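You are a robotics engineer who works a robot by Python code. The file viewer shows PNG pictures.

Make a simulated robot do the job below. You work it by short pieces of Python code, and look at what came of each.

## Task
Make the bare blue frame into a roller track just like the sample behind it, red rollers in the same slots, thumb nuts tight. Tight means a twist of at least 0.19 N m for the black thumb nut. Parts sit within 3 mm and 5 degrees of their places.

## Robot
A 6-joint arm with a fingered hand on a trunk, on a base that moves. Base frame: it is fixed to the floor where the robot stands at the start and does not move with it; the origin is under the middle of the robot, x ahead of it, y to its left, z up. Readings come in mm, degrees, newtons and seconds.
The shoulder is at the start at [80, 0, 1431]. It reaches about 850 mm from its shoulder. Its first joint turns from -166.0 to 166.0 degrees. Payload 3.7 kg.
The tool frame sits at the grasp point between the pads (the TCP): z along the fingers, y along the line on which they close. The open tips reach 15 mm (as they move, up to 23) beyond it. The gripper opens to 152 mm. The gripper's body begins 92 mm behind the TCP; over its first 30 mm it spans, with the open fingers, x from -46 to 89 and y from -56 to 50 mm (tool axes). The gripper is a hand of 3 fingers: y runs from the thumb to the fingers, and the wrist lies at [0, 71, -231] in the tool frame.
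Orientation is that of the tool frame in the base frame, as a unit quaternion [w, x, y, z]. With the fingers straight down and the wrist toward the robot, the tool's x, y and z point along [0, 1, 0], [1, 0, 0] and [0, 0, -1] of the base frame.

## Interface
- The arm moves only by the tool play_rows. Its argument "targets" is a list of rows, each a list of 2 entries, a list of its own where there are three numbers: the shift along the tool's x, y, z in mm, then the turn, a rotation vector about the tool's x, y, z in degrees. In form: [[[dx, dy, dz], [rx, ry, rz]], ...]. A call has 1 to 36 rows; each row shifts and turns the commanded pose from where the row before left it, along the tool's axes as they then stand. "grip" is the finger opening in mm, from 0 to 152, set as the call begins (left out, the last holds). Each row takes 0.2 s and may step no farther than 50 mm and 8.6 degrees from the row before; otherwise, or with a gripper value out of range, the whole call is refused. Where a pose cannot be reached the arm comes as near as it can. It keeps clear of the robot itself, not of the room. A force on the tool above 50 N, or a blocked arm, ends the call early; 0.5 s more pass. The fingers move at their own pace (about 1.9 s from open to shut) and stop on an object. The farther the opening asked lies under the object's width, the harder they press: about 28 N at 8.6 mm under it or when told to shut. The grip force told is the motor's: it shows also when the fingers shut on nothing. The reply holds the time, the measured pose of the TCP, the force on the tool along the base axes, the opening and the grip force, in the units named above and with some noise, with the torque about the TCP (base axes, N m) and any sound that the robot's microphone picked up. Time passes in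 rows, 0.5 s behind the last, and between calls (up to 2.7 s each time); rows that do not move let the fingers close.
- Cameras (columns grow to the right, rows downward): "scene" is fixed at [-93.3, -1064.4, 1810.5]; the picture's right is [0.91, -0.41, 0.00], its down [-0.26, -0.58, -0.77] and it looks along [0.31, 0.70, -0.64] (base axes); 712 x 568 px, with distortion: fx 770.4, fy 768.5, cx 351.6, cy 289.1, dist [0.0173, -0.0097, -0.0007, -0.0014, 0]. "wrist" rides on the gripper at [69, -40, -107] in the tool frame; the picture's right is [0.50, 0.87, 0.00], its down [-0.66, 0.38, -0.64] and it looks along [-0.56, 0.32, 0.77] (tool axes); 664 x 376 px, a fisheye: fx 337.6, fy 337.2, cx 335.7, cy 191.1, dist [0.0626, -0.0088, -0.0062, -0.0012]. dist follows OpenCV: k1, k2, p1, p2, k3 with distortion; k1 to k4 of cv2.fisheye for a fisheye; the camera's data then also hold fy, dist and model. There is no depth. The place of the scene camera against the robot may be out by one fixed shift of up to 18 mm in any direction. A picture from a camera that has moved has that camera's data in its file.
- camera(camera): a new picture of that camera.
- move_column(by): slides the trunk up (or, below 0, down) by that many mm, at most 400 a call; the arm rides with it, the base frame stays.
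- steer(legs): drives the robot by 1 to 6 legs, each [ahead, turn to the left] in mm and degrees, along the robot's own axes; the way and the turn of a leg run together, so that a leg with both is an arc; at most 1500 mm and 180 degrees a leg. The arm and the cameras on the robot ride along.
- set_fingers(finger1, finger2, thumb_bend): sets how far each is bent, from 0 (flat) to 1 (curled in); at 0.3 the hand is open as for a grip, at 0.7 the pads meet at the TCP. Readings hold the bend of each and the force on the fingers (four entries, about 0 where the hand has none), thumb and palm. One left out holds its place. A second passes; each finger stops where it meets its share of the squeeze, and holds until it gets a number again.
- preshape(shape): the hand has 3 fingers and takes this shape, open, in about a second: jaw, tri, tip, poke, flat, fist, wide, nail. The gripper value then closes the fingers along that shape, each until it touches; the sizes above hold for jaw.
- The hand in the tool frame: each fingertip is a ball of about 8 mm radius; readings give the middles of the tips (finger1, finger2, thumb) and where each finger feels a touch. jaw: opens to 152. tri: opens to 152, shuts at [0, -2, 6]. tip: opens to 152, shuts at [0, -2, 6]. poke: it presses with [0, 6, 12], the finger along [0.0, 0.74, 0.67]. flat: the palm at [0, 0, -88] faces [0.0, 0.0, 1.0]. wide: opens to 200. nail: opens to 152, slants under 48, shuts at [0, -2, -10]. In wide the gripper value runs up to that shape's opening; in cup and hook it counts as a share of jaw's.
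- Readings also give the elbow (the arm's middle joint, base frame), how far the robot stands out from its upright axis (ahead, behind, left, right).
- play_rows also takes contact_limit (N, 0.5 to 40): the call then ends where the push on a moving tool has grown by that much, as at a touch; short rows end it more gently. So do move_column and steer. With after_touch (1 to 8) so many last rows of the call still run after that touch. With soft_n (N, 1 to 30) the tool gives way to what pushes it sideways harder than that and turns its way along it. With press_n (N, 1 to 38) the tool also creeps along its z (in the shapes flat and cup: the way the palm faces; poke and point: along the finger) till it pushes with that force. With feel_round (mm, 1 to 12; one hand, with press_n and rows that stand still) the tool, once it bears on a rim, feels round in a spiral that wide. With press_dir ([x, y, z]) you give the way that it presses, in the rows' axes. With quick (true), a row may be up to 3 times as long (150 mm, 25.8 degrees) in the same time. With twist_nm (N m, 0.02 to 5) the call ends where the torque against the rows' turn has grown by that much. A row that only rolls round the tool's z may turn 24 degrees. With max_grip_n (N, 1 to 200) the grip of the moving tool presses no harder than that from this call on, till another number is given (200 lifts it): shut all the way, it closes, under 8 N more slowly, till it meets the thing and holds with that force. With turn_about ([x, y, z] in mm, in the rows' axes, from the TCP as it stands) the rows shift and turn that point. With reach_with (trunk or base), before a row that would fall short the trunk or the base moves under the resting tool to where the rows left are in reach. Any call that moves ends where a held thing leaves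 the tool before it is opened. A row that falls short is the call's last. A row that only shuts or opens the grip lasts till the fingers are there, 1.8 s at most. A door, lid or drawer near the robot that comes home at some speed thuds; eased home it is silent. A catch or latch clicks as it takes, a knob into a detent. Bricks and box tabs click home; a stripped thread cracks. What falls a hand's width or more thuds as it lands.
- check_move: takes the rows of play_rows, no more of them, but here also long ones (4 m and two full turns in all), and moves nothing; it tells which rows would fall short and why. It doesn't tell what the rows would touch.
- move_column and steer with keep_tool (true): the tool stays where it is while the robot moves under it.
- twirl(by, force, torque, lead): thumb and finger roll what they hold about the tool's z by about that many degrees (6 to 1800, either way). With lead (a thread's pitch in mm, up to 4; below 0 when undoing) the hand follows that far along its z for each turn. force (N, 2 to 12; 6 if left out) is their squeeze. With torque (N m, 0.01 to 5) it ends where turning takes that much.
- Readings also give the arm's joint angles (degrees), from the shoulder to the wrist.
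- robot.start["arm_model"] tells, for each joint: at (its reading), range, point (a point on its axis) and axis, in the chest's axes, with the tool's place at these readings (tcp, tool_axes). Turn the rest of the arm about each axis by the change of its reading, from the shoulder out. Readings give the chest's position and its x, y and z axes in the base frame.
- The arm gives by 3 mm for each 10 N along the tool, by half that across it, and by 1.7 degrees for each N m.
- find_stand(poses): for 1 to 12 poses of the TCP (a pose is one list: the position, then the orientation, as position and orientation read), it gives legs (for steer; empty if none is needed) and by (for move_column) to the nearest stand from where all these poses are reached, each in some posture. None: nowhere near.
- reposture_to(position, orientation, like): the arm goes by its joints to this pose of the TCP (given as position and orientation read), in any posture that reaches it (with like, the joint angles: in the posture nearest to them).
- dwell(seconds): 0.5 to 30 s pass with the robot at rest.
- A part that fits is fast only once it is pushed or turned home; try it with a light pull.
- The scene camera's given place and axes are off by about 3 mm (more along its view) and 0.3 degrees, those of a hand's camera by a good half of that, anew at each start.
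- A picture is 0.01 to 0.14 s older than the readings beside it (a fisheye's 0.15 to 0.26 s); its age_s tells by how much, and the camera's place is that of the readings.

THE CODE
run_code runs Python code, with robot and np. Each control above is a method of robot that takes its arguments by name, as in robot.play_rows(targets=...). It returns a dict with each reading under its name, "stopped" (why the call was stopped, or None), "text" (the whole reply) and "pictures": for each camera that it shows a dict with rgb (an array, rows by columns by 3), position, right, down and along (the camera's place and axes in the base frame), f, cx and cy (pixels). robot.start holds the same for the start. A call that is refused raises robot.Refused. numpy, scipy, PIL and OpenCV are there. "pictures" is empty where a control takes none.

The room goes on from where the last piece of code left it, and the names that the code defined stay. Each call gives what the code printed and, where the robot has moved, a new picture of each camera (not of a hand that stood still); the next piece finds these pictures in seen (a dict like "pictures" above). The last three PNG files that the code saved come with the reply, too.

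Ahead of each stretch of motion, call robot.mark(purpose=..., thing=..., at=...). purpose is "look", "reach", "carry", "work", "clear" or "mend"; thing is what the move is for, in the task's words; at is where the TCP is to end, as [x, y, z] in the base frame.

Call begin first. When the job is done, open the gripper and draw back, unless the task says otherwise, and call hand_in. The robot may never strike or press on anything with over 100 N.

Request:
begin()

```text
The code runs in /workdir/runs/start0.
time_s: 0.0
position: [542.4, 253.8, 1072.3]
orientation: [0.0, 0.707, 0.707, 0.001]
ft_force: [-0.4, -0.7, 0.7]
moment: [0.04, -0.01, -0.01]
gripper_width: 151.9
finger_force: 0.2
shape: jaw
bend: [0.3, 0.3, 0.3]
finger forces: [0.0, 0.1, 0.1, 0.1, 0.0, 0.0]
fingertips: [[73.5, 41.4, 5.6], [-73.3, 41.5, 5.7], [-0.5, -83.7, 5.3]]
joint angles: [-25.4, 76.9, 0.0, 2.3, 17.8, -115.2, 27.8]
elbow: [384.1, 146.9, 1390.2]
trunk travel left (down, up): [-791.0, 49.0]
robot x, y, heading: [1.6, -0.7, 0.2]
stands out: [674.0, 268.0, 350.0, 304.0]
chest position: [0.6, 0.5, 1429.7]
chest axes: [[1.0, 0.0, 0.0], [0.0, 1.0, -0.0001], [0.0, 0.0001, 1.0]]
at 0 s; pictures: scene, wrist
```

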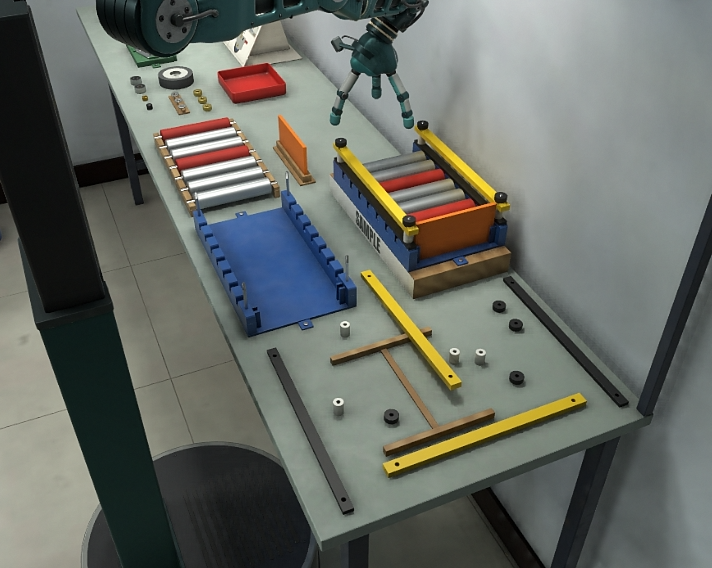

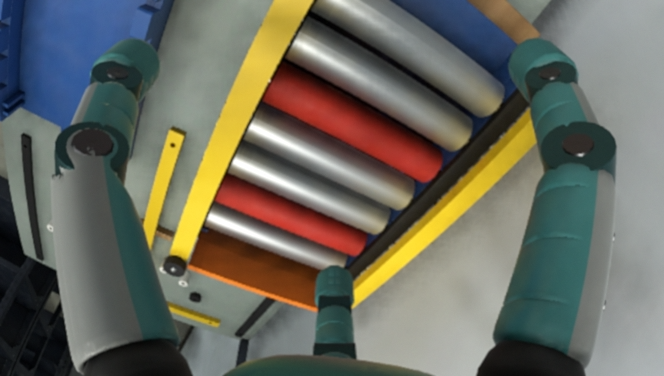

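```python
import cv2, numpy as np
from PIL import Image
print(robot.start.keys())
for k,v in robot.start.items():
    if k not in ('pictures','text'): print(k,v)
for c,p in robot.start['pictures'].items():
    print(c,{k:v for k,v in p.items() if k!='rgb'})
S0=robot.start['pictures']['scene']; W0=robot.start['pictures']['wrist']
def crop(p,x0,y0,x1,y1,s,name):
    im=p['rgb'] if isinstance(p,dict) else p
    a=cv2.resize(im[y0:y1,x0:x1],None,fx=s,fy=s,interpolation=cv2.INTER_CUBIC)
    Image.fromarray(a).save(name)
crop(S0,310,100,530,310,5,'a.png')
crop(S0,140,100,380,350,4,'b.png')
crop(S0,250,250,660,530,3,'c.png')
```

```text
dict_keys(['stopped', 'text', 'time_s', 'position', 'orientation', 'ft_force', 'moment', 'gripper_width', 'finger_force', 'shape', 'bend', 'finger forces', 'fingertips', 'joint angles', 'elbow', 'trunk travel left (down, up)', 'robot x, y, heading', 'stands out', 'chest position', 'chest axes', 'pictures', 'arm_model'])
stopped None
time_s 0.0
position [542.4, 253.8, 1072.3]
orientation [0.0, 0.707, 0.707, 0.001]
ft_force [-0.4, -0.7, 0.7]
moment [0.04, -0.01, -0.01]
gripper_width 151.9
finger_force 0.2
shape jaw
bend [0.3, 0.3, 0.3]
finger forces [0.0, 0.1, 0.1, 0.1, 0.0, 0.0]
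fingertips [[73.5, 41.4, 5.6], [-73.3, 41.5, 5.7], [-0.5, -83.7, 5.3]]
joint angles [-25.4, 76.9, 0.0, 2.3, 17.8, -115.2, 27.8]
elbow [384.1, 146.9, 1390.2]
trunk travel left (down, up) [-791.0, 49.0]
robot x, y, heading [1.6, -0.7, 0.2]
stands out [674.0, 268.0, 350.0, 304.0]
chest position [0.6, 0.5, 1429.7]
chest axes [[1.0, 0.0, 0.0], [0.0, 1.0, -0.0001], [0.0, 0.0001, 1.0]]
arm_model {'at': [-25.44, 76.88, 0.0, 2.29, 17.76, -115.17, 27.79], 'range': [[-164.0, 164.0], [-66.0, 124.0], [0.0, 0.0], [2.0, 147.0], [-164.0, 164.0], [-115.0, 55.0], [-172.0, 172.0]], 'point': [[79.9, -0.1, 98.3], [79.9, -0.1, 0.1], [170.0, 42.7, -23.2], [387.3, 146.1, -43.3], [455.6, 178.6, -93.4], [613.5, 253.6, -126.9], [568.5, 253.7, -180.5]], 'axis': [[0.0, 0.0001, -1.0], [0.4295, -0.9031, -0.0001], [0.0, 0.0, 0.0], [0.4295, -0.9031, -0.0001], [0.887, 0.4219, -0.1878], [0.3573, -0.8846, -0.2997], [-0.642, 0.0005, -0.7667]], 'slides': [False, False, False, False, False, False, False], 'tcp': [543.0, 253.7, -357.5], 'tool_axes': [[0.0002, 1.0, 0.0005], [1.0, -0.0002, 0.001], [0.001, 0.0005, -1.0]]}
scene {'position': array([  -93.3, -1064.4,  1810.5]), 'right': array([ 0.9123, -0.4096,  0.    ]), 'down': array([-0.262 , -0.5836, -0.7686]), 'along': array([ 0.3148,  0.7012, -0.6397]), 'f': 770.4, 'cx': 351.6, 'cy': 289.1, 'fy': 768.5, 'dist': array([ 0.0173, -0.0097, -0.0007, -0.0014,  0.    ]), 'model': 'radial', 'age_s': 0.064}
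wrist {'position': array([ 502.5,  323.8, 1179.6]), 'right': array([8.663e-01, 4.995e-01, 3.000e-04]), 'down': array([ 0.3821, -0.6631,  0.6435]), 'along': array([ 0.3217, -0.5574, -0.7654]), 'f': 337.6, 'cx': 335.7, 'cy': 191.1, 'fy': 337.2, 'dist': array([ 0.0626, -0.0088, -0.0062, -0.0012]), 'model': 'fisheye', 'age_s': 0.233}
at 0 s; pictures: a.png, b.png, c.png
```

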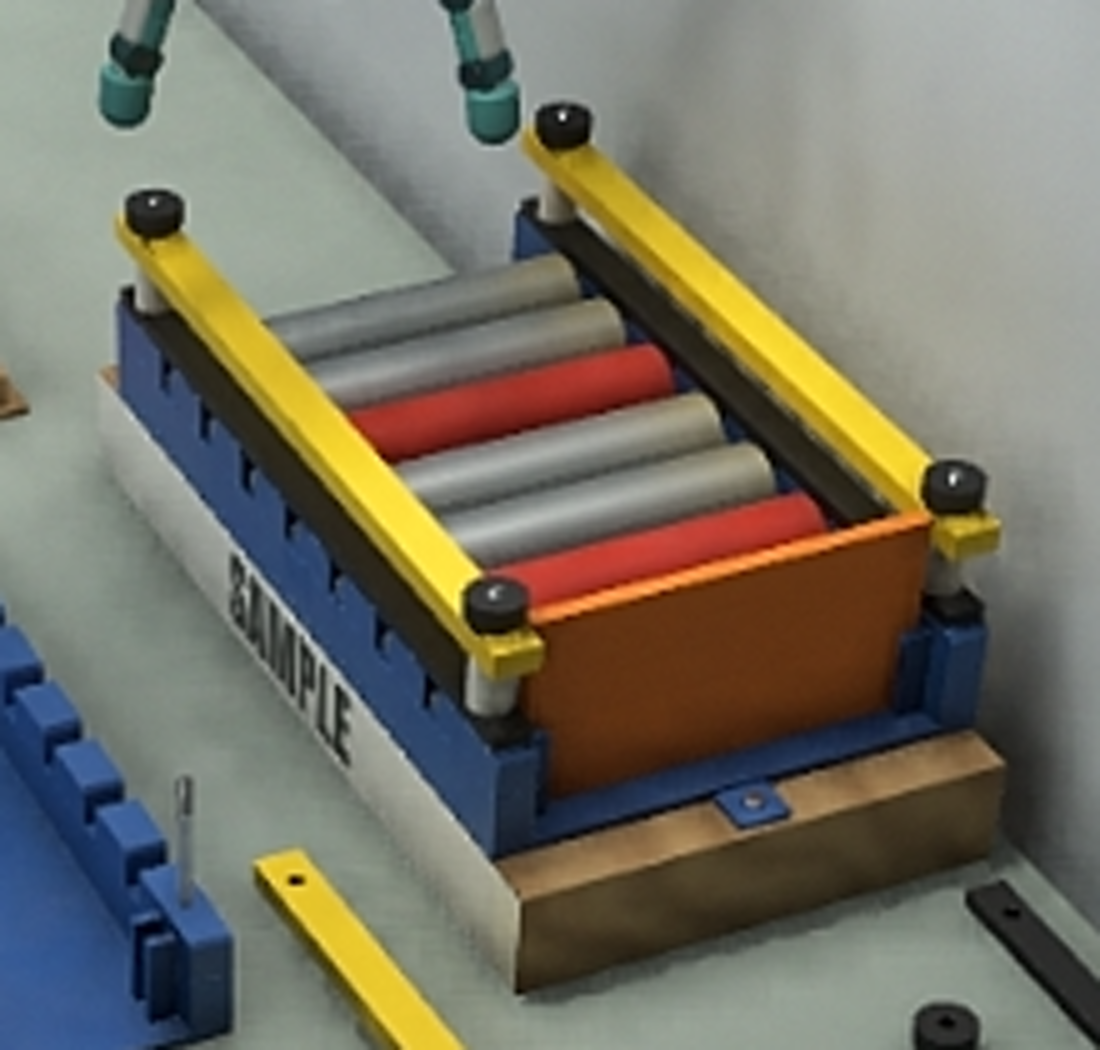

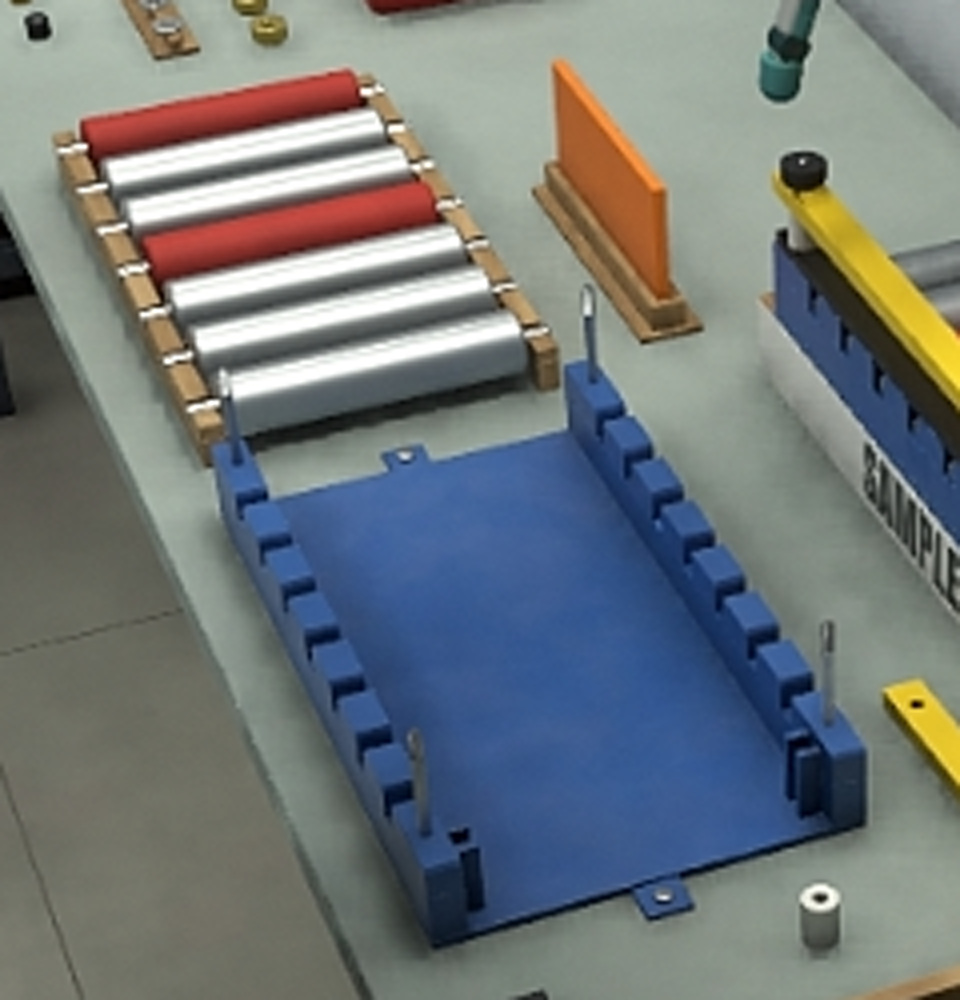

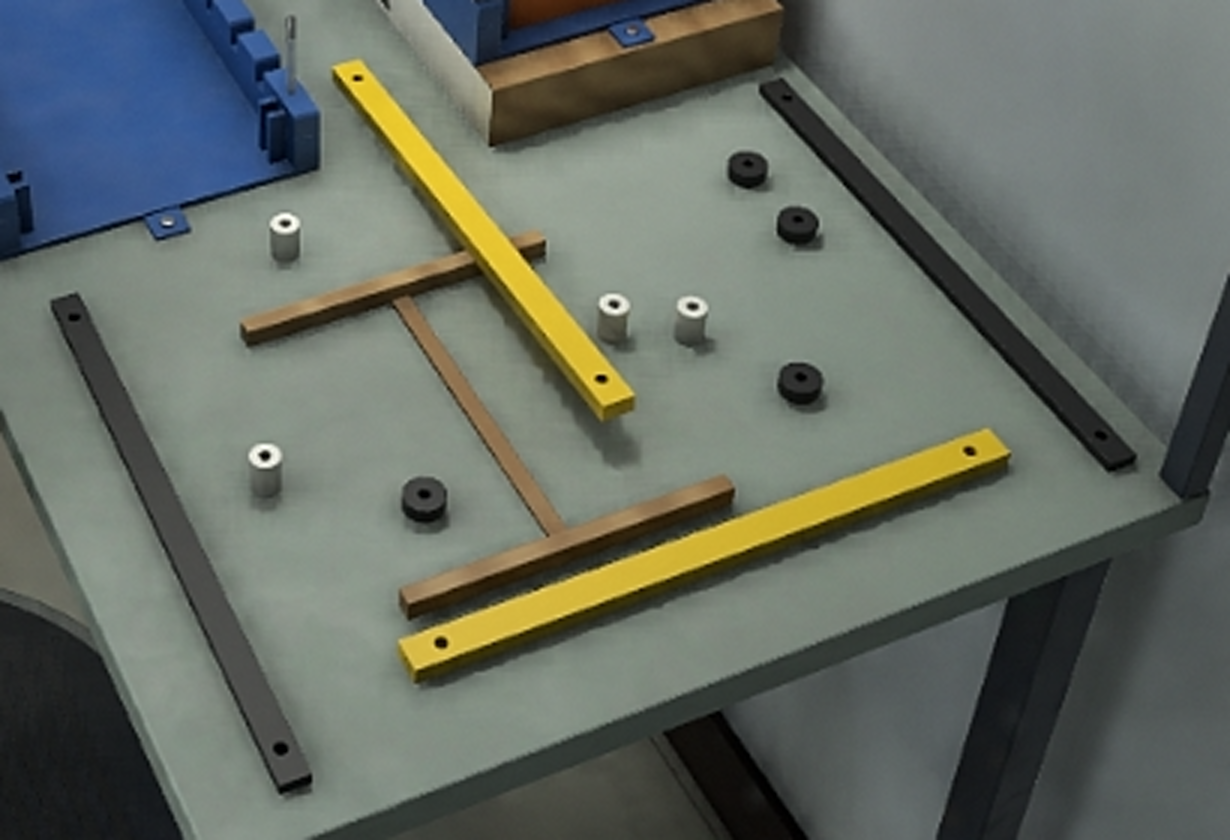

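```python
from scipy.spatial.transform import Rotation as Rot
from scipy.optimize import least_squares
np.set_printoptions(precision=2,suppress=True,linewidth=160)
def camR(p): 
    M=np.array([p['right'],p['down'],p['along']],float)
    u,s,vt=np.linalg.svd(M); return u@vt
def Kmat(p): return np.array([[p['f'],0,p['cx']],[0,p['fy'],p['cy']],[0,0,1.]])
def proj(p,X):
    X=np.atleast_2d(np.array(X,float)); Xc=(X-np.array(p['position']))@camR(p).T
    d=np.array(p['dist'],float)
    if p['model']=='fisheye':
        r=np.hypot(Xc[:,0],Xc[:,1]); th=np.arctan2(r,Xc[:,2])
        td=th*(1+d[0]*th**2+d[1]*th**4+d[2]*th**6+d[3]*th**8)
        s=td/np.maximum(r,1e-9)
        return np.c_[p['f']*Xc[:,0]*s+p['cx'],p['fy']*Xc[:,1]*s+p['cy']]
    x=Xc[:,0]/Xc[:,2]; y=Xc[:,1]/Xc[:,2]; r2=x*x+y*y
    k=1+d[0]*r2+d[1]*r2**2+d[4]*r2**3
    xd=x*k+2*d[2]*x*y+d[3]*(r2+2*x*x); yd=y*k+d[2]*(r2+2*y*y)+2*d[3]*x*y
    return np.c_[p['f']*xd+p['cx'],p['fy']*yd+p['cy']]
def ray(p,uv):
    uv=np.atleast_2d(np.array(uv,float)); d=np.array(p['dist'],float)
    if p['model']=='fisheye':
        x=(uv[:,0]-p['cx'])/p['f']; y=(uv[:,1]-p['cy'])/p['fy']; td=np.hypot(x,y); th=td.copy()
        for _ in range(20):
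            f=th*(1+d[0]*th**2+d[1]*th**4+d[2]*th**6+d[3]*th**8)-td
            th-=f/(1+3*d[0]*th**2+5*d[1]*th**4+7*d[2]*th**6+9*d[3]*th**8)
        s=np.sin(th)/np.maximum(td,1e-9); v=np.c_[x*s,y*s,np.cos(th)]
    else:
        n=cv2.undistortPoints(uv.reshape(-1,1,2),Kmat(p),d).reshape(-1,2); v=np.c_[n,np.ones(len(n))]
        v/=np.linalg.norm(v,axis=1)[:,None]
    return v@camR(p)
def onz(p,uv,z):
    v=ray(p,uv); o=np.array(p['position'],float); t=(z-o[2])/v[:,2]
    return o+v*t[:,None]
def tri(obs):
    A=np.zeros((3,3)); b=np.zeros(3)
    for p,uv in obs:
        v=ray(p,uv)[0]; M=np.eye(3)-np.outer(v,v); A+=M; b+=M@np.array(p['position'])
    X=np.linalg.solve(A,b)
    return X,[np.round(proj(p,X)[0]-np.array(uv),1) for p,uv in obs]
def avgcam(name,n=8):
    ps=[robot.camera(camera=name)['pictures'][name] for _ in range(n)]
    q=dict(ps[-1]); q['rgb']=np.clip(np.mean([p['rgb'].astype(float) for p in ps],0)+.5,0,255).astype(np.uint8)
    for k in ('position','right','down','along'): q[k]=np.mean([p[k] for p in ps],0)
    return q
def gcrop(p,x0,y0,x1,y1,s,name,pts=None,step=10,gain=1.0,gamma=1.0):
    im=p['rgb'] if isinstance(p,dict) else p
    M=np.array([[s,0,(-x0)*s],[0,s,(-y0)*s]],float)
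    a=cv2.warpAffine(im,M,(int((x1-x0)*s),int((y1-y0)*s)),flags=cv2.INTER_CUBIC)
    a=np.clip(255*(a/255.*gain)**gamma,0,255).astype(np.uint8)
    for x in range((x0//step+1)*step,x1,step):
        cv2.line(a,(int((x-x0)*s),0),(int((x-x0)*s),8),(255,0,255),1); cv2.putText(a,str(x),(int((x-x0)*s)-12,20),0,0.38,(255,0,255),1)
    for y in range((y0//step+1)*step,y1,step):
        cv2.line(a,(0,int((y-y0)*s)),(8,int((y-y0)*s)),(255,0,255),1); cv2.putText(a,str(y),(10,int((y-y0)*s)+4),0,0.38,(255,0,255),1)
    if pts is not None:
        for u,v in pts: cv2.circle(a,(int(round((u-x0)*s)),int(round((v-y0)*s))),2,(0,255,0),-1)
    if name: Image.fromarray(a).save(name)
    return a
r=robot.camera(camera='scene'); print(r['text'][:300])
SA=avgcam('scene',12); WA=avgcam('wrist',8)
gcrop(WA,0,0,664,376,2,'a.png',step=50)
gcrop(SA,180,160,370,345,6,'b.png')
gcrop(SA,320,105,525,305,5.5,'c.png')
```

```text
taken
at 0 s; pictures: a.png, b.png, c.png
```

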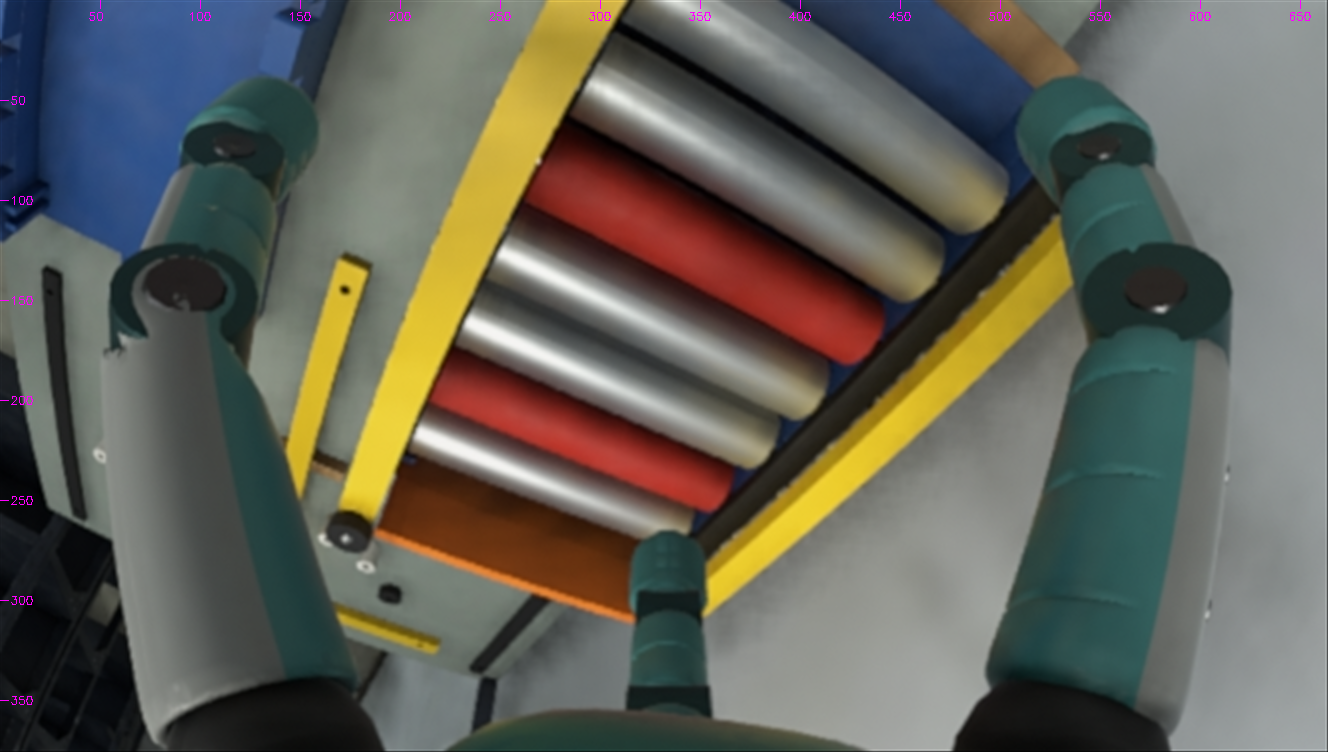

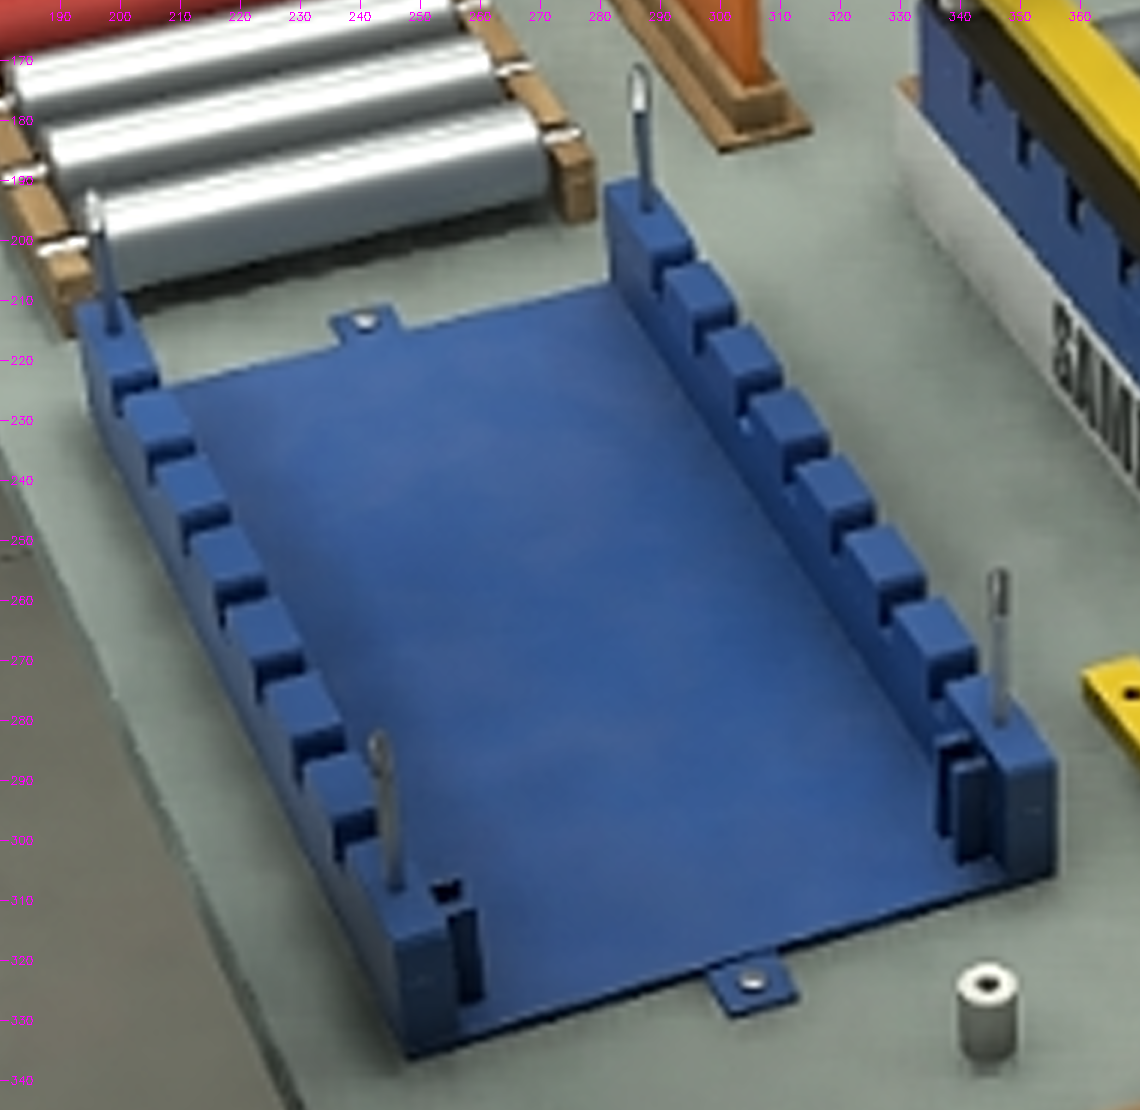

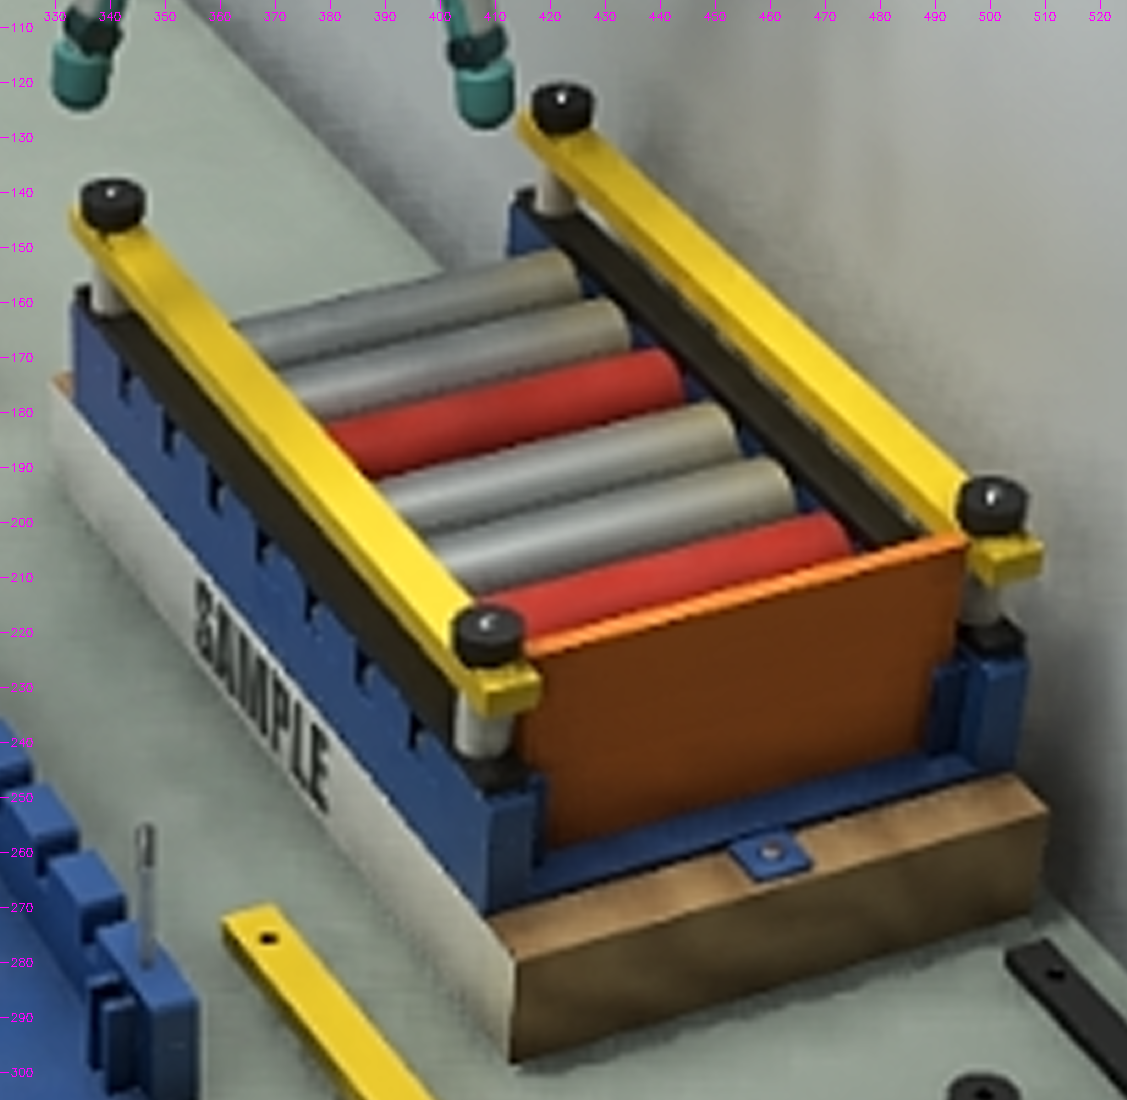

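```python
for nm,a,b in [('yhole',(368.7,275.5),(172.5,144.7)),('nut',(408.7,218.5),(173,269.5)),('bhole',(274.1,355.4),(25.5,146)),('spacer',(338,401.6),(50,227.5)),('sp3',(480.5,351.8),(183,283)),('nut3',(516.3,375.5),(195,297)),('y2hole',(573,400.2),(210.5,322.5))]:
    print(nm,tri([(SA,a),(WA,b)]))
def qR(q): return Rot.from_quat([q[1],q[2],q[3],q[0]]).as_matrix()
def Rq(R): 
    x=Rot.from_matrix(R).as_quat(); return [float(x[3]),float(x[0]),float(x[1]),float(x[2])]
st=robot.start
tips=np.array(st['position'])+np.array(st['fingertips'])@qR(st['orientation']).T
print(tips,proj(SA,tips),proj(WA,tips))
gcrop(SA,320,10,440,135,8,'a.png',pts=proj(SA,tips))
gcrop(SA,255,255,470,400,6,'b.png')
gcrop(SA,430,255,660,440,5.5,'c.png')
```

```text
yhole (array([432.27,  32.76, 833.54]), [array([-2.2,  0.2]), array([2.5, 2.4])])
nut (array([494.95,  -7.37, 979.38]), [array([-2.3,  0.9]), array([3. , 3.1])])
bhole (array([182.76, -97.87, 827.27]), [array([-2.2, -0.5]), array([1.9, 1.4])])
spacer (array([ 235.26, -262.1 ,  845.04]), [array([-3.7, -0.1]), array([2.6, 2. ])])
sp3 (array([ 513.35, -261.08,  845.2 ]), [array([-2.9,  1.2]), array([2.1, 2.1])])
nut3 (array([ 547.47, -325.78,  830.52]), [array([-3.4,  1.6]), array([2.1, 2.3])])
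y2hole (array([ 602.45, -415.22,  832.34]), [array([-2.8,  1.6]), array([1.5, 1.8])])
[[ 583.81  327.31 1066.86]
 [ 583.91  180.51 1066.56]
 [ 458.71  253.31 1066.88]] [[373.64  95.83]
 [404.82 125.51]
 [333.84 121.8 ]] [[528.58  74.13]
 [333.83 282.69]
 [141.53  78.4 ]]
at 0 s; pictures: a.png, b.png, c.png
```

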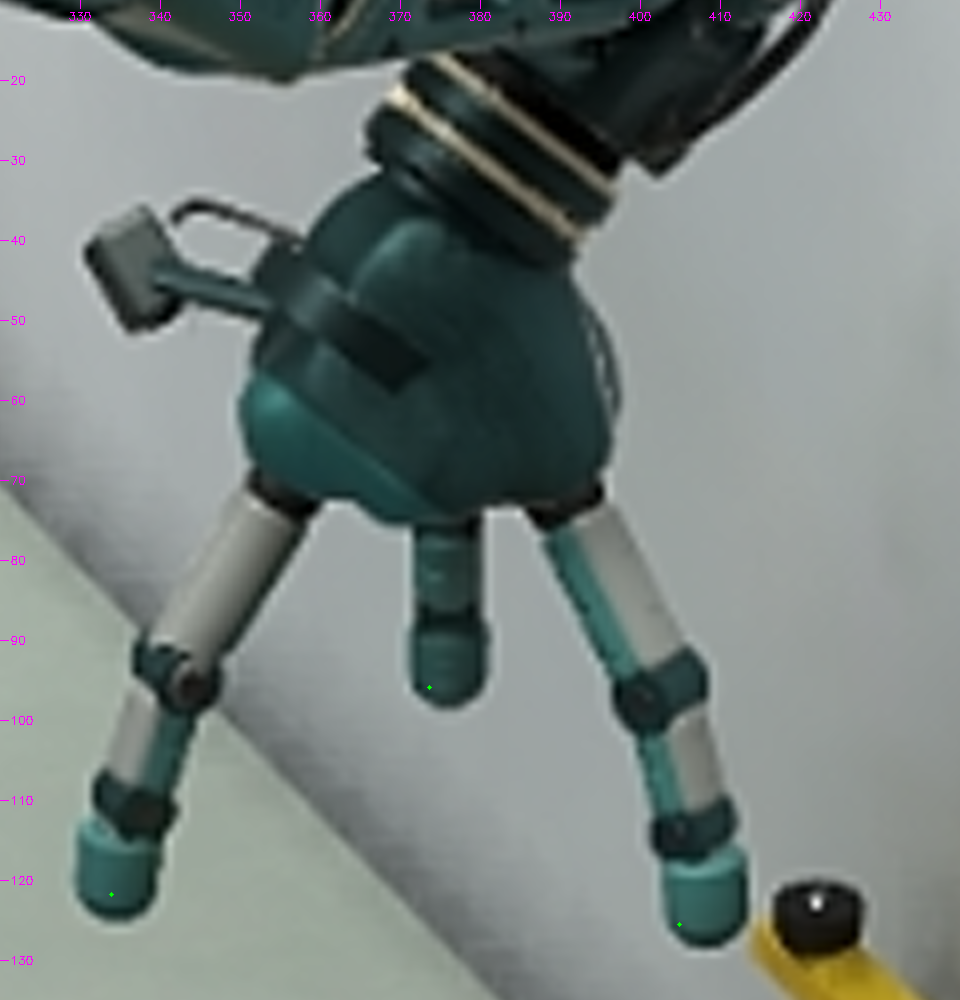

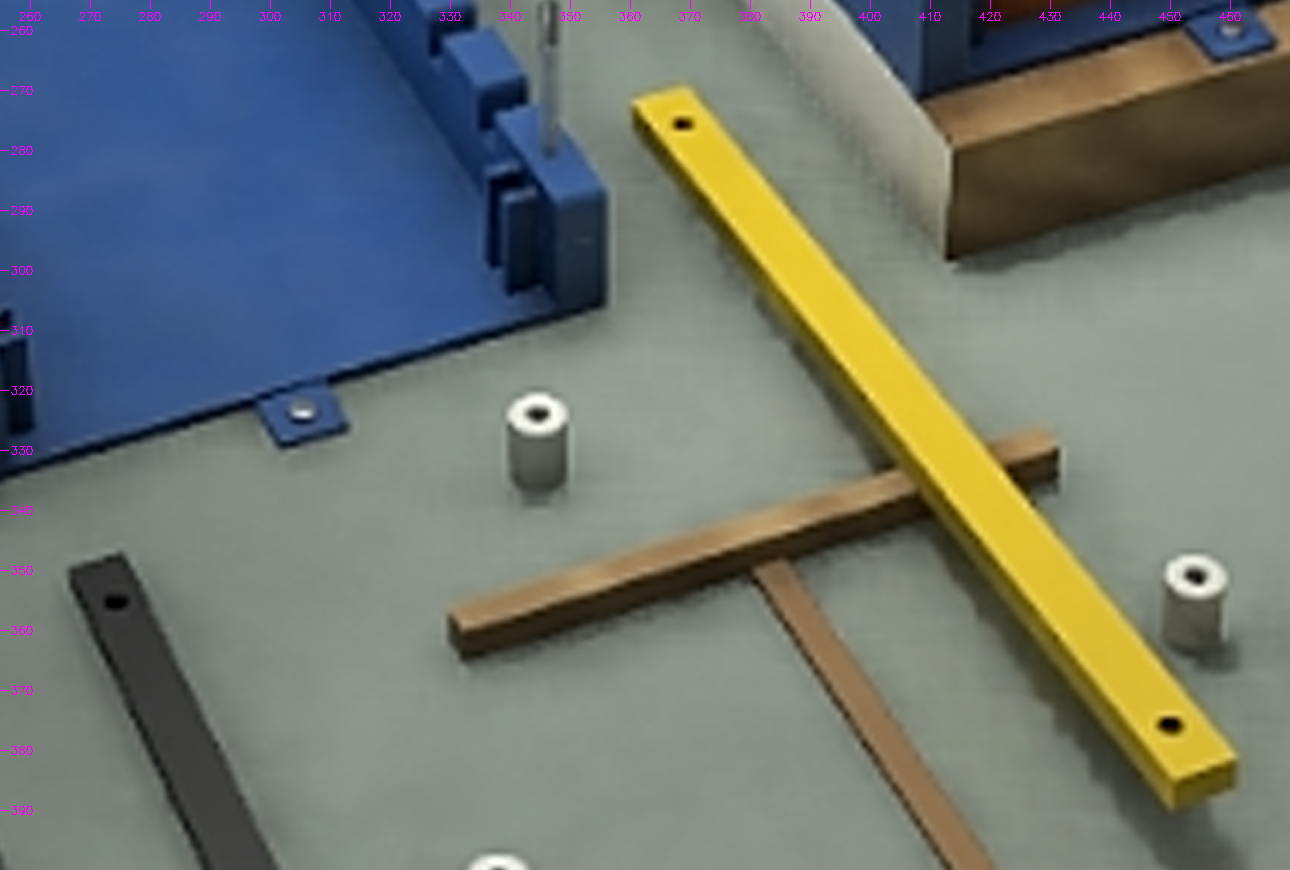

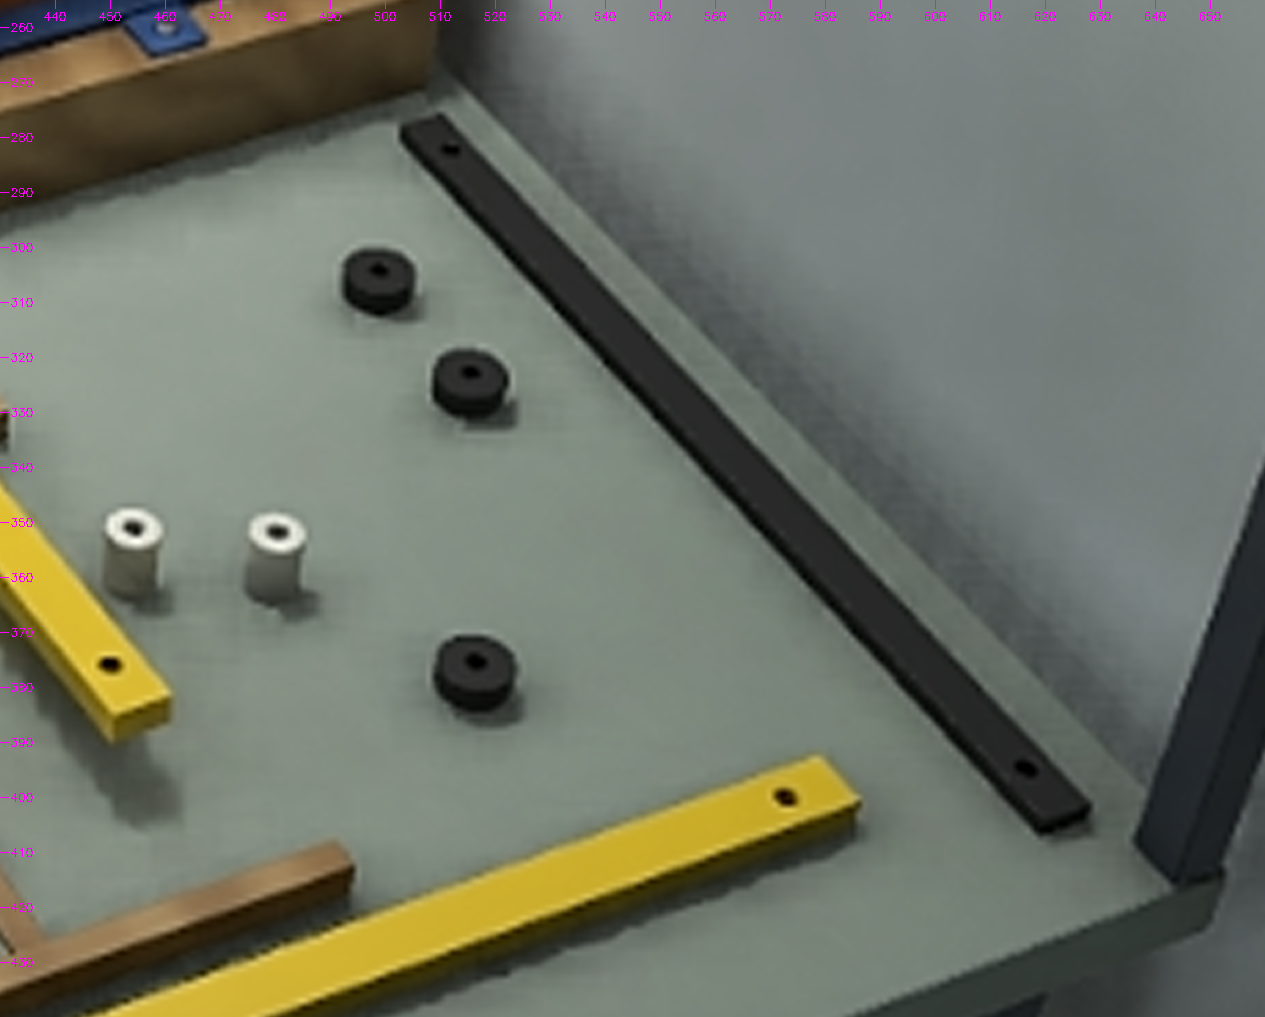

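```python
pairs=[((368.7,275.5),(172.5,144.7)),((408.7,218.5),(173,269.5)),((274.3,355.3),(25.5,146)),((338,401.6),(50,227.5)),((480.5,351.8),(183,283)),((516.5,375.5),(195,296)),((572.9,400),(210.5,322.5))]
tipuv=np.array([(376.2,94.6),(408.2,124.2),(334.7,121.0)])
def shifted(p,d):
    q=dict(p); q['position']=np.array(p['position'])+d; return q
def res(d):
    q=shifted(SA,d); r=list((proj(q,tips)-tipuv).ravel())
    for a,b in pairs:
        X,e=tri([(q,a),(WA,b)]); r+=list(proj(q,X)[0]-a)
    return r+list(d/10)
s=least_squares(res,np.zeros(3)); print(s.x,np.array(res(s.x)))
SC=shifted(SA,s.x)
for a,b in pairs: print(tri([(SC,a),(WA,b)]))
ZT=820
L={'studNL_base':((246,307.5),ZT+45),'studNR_base':((346.7,280.2),ZT+45),'studFL_base':((198.8,215),ZT+45),'studFR_base':((288,194.8),ZT+45),
'tabN':((305.3,323.3),ZT+5),'tabF':((241,213.3),ZT+5),'cornerNL':((248,336.5),ZT),'cornerNR':((356,305.8),ZT),
'b1a':((274.3,355.3),ZT+5),'b1b':((343.7,499.3),ZT+5),'b2a':((512,282.1),ZT+5),'b2b':((616.6,394.8),ZT+5),
'y1a':((368.7,275.5),ZT+11),'y1b':((450,375.8),ZT+30),'y2a':((397,464),ZT+10),'y2b':((572.9,400),ZT+10),
's1':((344.7,323.9),ZT+24),'s2':((338,401.6),ZT+24),'s3':((454.3,351.1),ZT+24),'s4':((480.5,351.8),ZT+24),
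'n1':((391.2,414.6),ZT+12),'n2':((499,304.2),ZT+12),'n3':((515.6,322.8),ZT+12),'n4':((516.5,375.5),ZT+12)}
for k,(uv,z) in L.items(): print(k,onz(SC,uv,z)[0])
gcrop(SA,140,105,325,225,7,'a.png')
gcrop(SA,255,330,520,530,5,'b.png')
gcrop(SA,70,0,330,130,5,'c.png')
```

```text
[-6.14  3.76 -3.79] [ 0.79 -0.21  0.26 -0.17  2.62 -0.67 -0.41  0.05 -0.38  0.15 -0.58 -0.13 -1.64 -0.03 -0.89  0.38 -1.82  0.89 -0.82  0.48 -0.61  0.38 -0.38]
(array([428.56,  33.11, 831.99]), [array([-0.4,  0. ]), array([0.5, 0.4])])
(array([491.43,  -6.18, 978.21]), [array([-0.4,  0.2]), array([0.5, 0.5])])
(array([178.61, -98.62, 826.13]), [array([-0.6, -0.1]), array([0.5, 0.4])])
(array([ 231.28, -262.3 ,  844.19]), [array([-1.6, -0. ]), array([1.1, 0.9])])
(array([ 509.85, -259.25,  844.25]), [array([-0.9,  0.4]), array([0.6, 0.7])])
(array([ 544.12, -322.87,  828.25]), [array([-1.8,  0.9]), array([1.2, 1.3])])
(array([ 598.9 , -412.22,  831.55]), [array([-0.8,  0.5]), array([0.5, 0.5])])
studNL_base [163.27   2.99 865.  ]
studNR_base [366.39   0.12 865.  ]
studFL_base [165.92 335.02 865.  ]
studFR_base [369.62 331.72 865.  ]
tabN [262.32 -41.17 825.  ]
tabF [265.79 362.16 825.  ]
cornerNL [153.42 -26.33 820.  ]
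cornerNR [373.04 -29.2  820.  ]
b1a [179.78 -98.25 825.  ]
b1b [ 170.81 -430.07  825.  ]
b2a [687.42 -96.81 825.  ]
b2b [ 680.82 -428.28  825.  ]
y1a [429.93  34.01 831.  ]
y1b [ 429.72 -292.82  850.  ]
y2a [ 271.06 -408.06  830.  ]
y2b [ 601.94 -410.86  830.  ]
s1 [321.27 -92.34 844.  ]
s2 [ 233.8  -263.32  844.  ]
s3 [ 470.33 -238.21  844.  ]
s4 [ 511.96 -258.85  844.  ]
n1 [ 306.81 -315.72  832.  ]
n2 [ 621.33 -150.67  832.  ]
n3 [ 620.69 -209.03  832.  ]
n4 [ 545.74 -325.19  832.  ]
at 0 s; pictures: a.png, b.png, c.png
```

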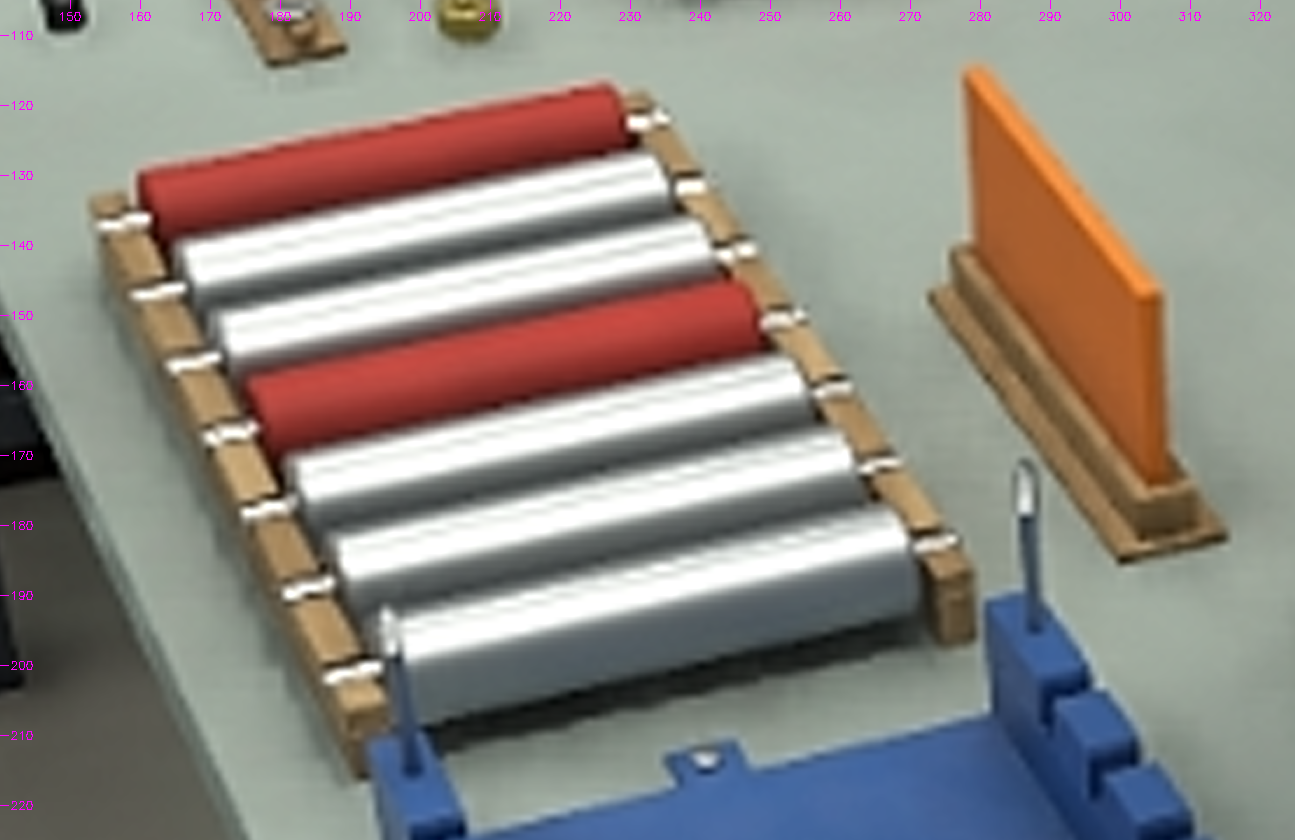

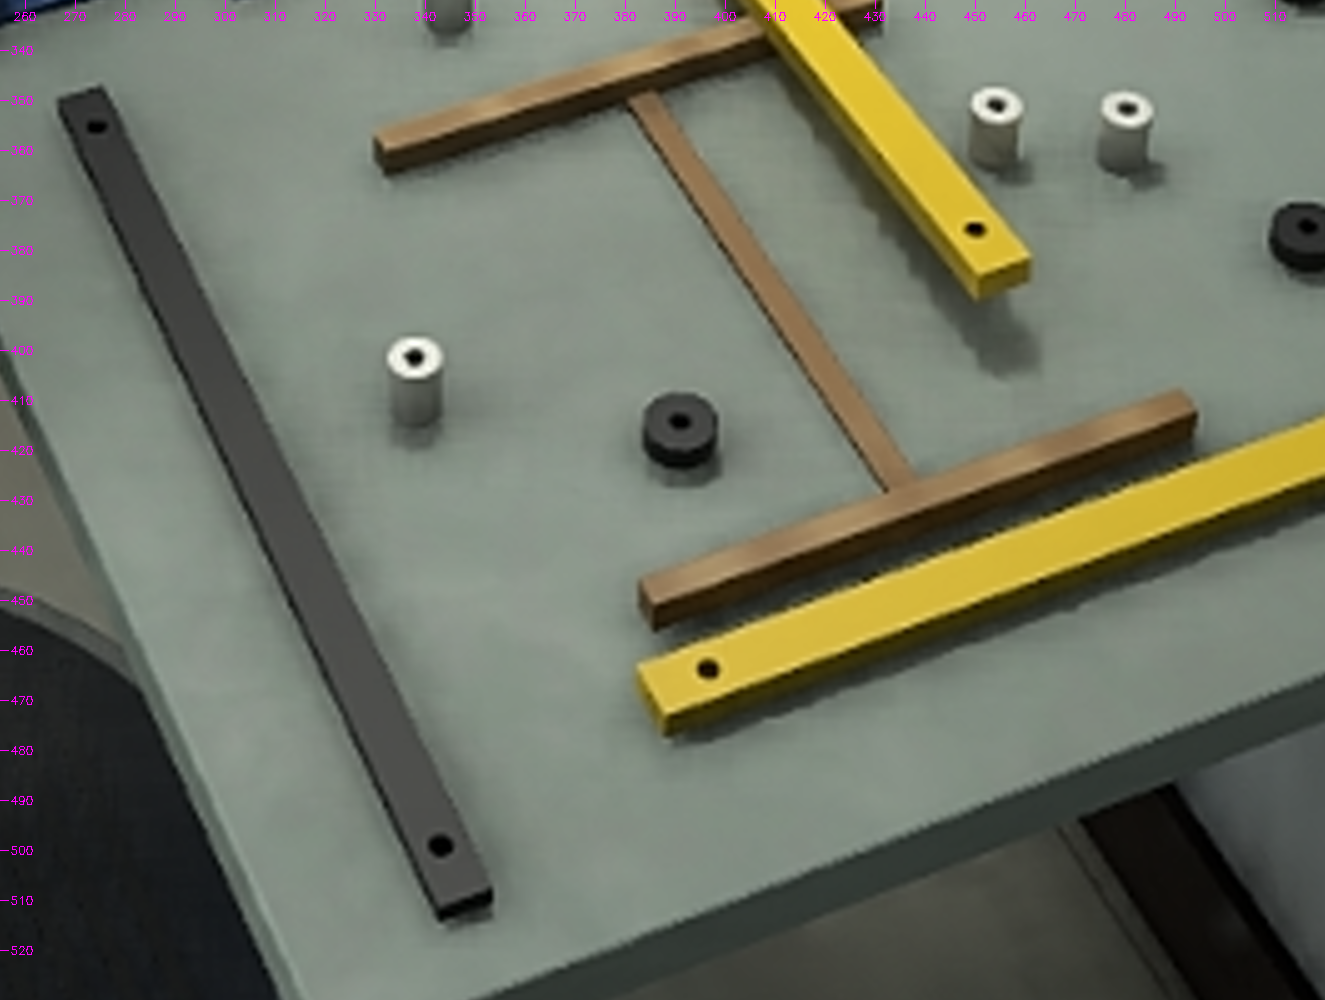

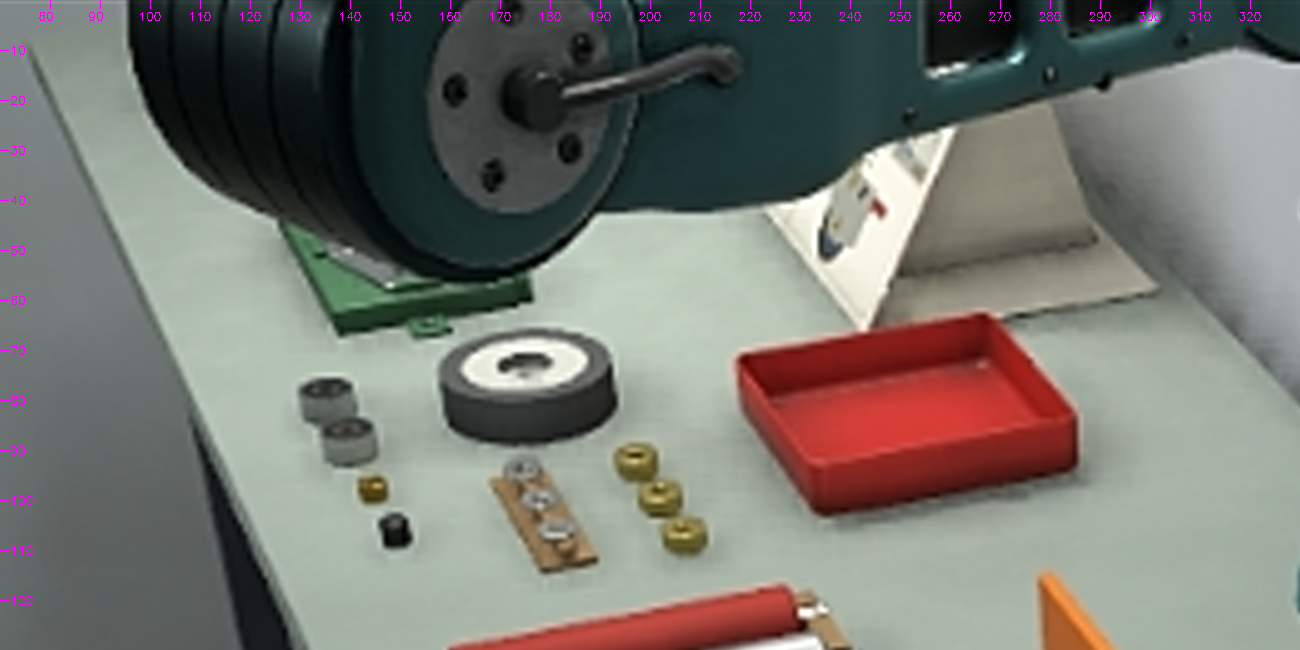

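```python
AM=robot.start['arm_model']
JI=[0,1,3,4,5,6]
q0=np.array(AM['at'])[JI]; JP=np.array(AM['point'])[JI]; JA=np.array(AM['axis'])[JI]; JA/=np.linalg.norm(JA,axis=1)[:,None]
JR=np.array(AM['range'])[JI]
T0p=np.array(AM['tcp']); T0R=np.array(AM['tool_axes']).T
def rodr(a,t):
    K=np.array([[0,-a[2],a[1]],[a[2],0,-a[0]],[-a[1],a[0],0]]); return np.eye(3)+np.sin(t)*K+(1-np.cos(t))*K@K
def fk(q,chest=(0.6,0.5,1429.7),full=False):
    R=np.eye(3); t=np.zeros(3); pts=[]; axs=[]
    for i in range(6):
        pts.append(R@JP[i]+t+chest); axs.append(R@JA[i])
        Ri=rodr(JA[i],np.radians(q[i]-q0[i])); ti=JP[i]-Ri@JP[i]
        t=R@ti+t; R=R@Ri
    p=R@T0p+t+chest; Rt=R@T0R
    return (p,Rt,np.array(pts),np.array(axs)) if full else (p,Rt)
def ik(p,R,qi,chest=(0.6,0.5,1429.7),it=60):
    q=np.array(qi,float)
    for _ in range(it):
        pp,RR,pts,axs=fk(q,chest,True)
        e=np.r_[p-pp,200*Rot.from_matrix(R@RR.T).as_rotvec()]
        if np.linalg.norm(e)<0.05: break
        J=np.vstack([np.cross(axs,pp-pts).T,200*axs.T])
        dq=np.degrees(J.T@np.linalg.solve(J@J.T+25*np.eye(6),e))
        dq*=min(1,20/np.abs(dq).max())
        q=np.clip(q+dq,JR[:,0],JR[:,1])
    return q,np.linalg.norm(e)
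def Rdown(a):
    # a: heading of the tool's y axis in the base frame (deg)
    a=np.radians(a); y=np.array([np.cos(a),np.sin(a),0]); z=np.array([0,0,-1.]); return np.c_[np.cross(y,z),y,z]
def allik(p,R,chest):
    w=p+R@np.array([0,71,-231.]); j1=-np.degrees(np.arctan2(w[1]-chest[1],w[0]-chest[0]-80)); out=[]
    for s in ([j1,70,70,0,-40,0],[j1,70,70,60,-60,100],[j1,70,70,-60,-60,-100],[j1,70,70,0,-40,160],[j1,70,70,0,-40,-160],[j1,70,70,100,30,0],[j1,70,70,-100,30,0]):
        q,e=ik(p,R,s,chest)
        if e<0.5 and not any(np.abs(q-o).max()<3 for o in out): out.append(q)
    return out
for nm,P in [('studNL',(163,3,900)),('studNR',(366,0,900)),('stripL',(165,169,870)),('rack0',(270,430,850)),('rack6',(270,720,850)),('b1',(175,-264,825)),('b2',(684,-262,825)),('y2',(436,-410,825)),('plate',(440,510,900))]:
    for a in (0,90,180,270):
        print(nm,a,[np.round(q).astype(int).tolist() for q in allik(np.array(P,float),Rdown(a),np.array([0.6,0.5,1429.7]))])
```

```text
studNL 0 []
studNL 90 []
studNL 180 [[-12, -51, 136, -10, -46, -164]]
studNL 270 []
studNR 0 []
studNR 90 [[-14, 0, 107, -42, -112, -91]]
studNR 180 []
studNR 270 [[14, 0, 107, 42, -112, 91]]
stripL 0 []
stripL 90 []
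stripL 180 [[-85, -22, 120, -40, -93, -99]]
stripL 270 [[-49, -29, 124, 28, -65, 134]]
rack0 0 []
rack0 90 []
rack0 180 [[-75, 28, 56, -40, -75, -98]]
rack0 270 [[-62, 19, 70, 22, -55, 145], [-62, 19, 70, -158, 55, -35]]
rack6 0 []
rack6 90 []
rack6 180 []
rack6 270 []
b1 0 [[58, 3, 88, -35, -110, -64]]
b1 90 [[64, -14, 104, -20, -55, -148], [64, -14, 104, 160, 55, 32]]
b1 180 [[85, -5, 96, 40, -87, 95]]
b1 270 []
b2 0 []
b2 90 []
b2 180 []
b2 270 []
y2 0 []
y2 90 []
y2 180 []
y2 270 []
plate 0 []
plate 90 []
plate 180 []
plate 270 []
at 0 s; pictures: none, as the robot has not moved
```

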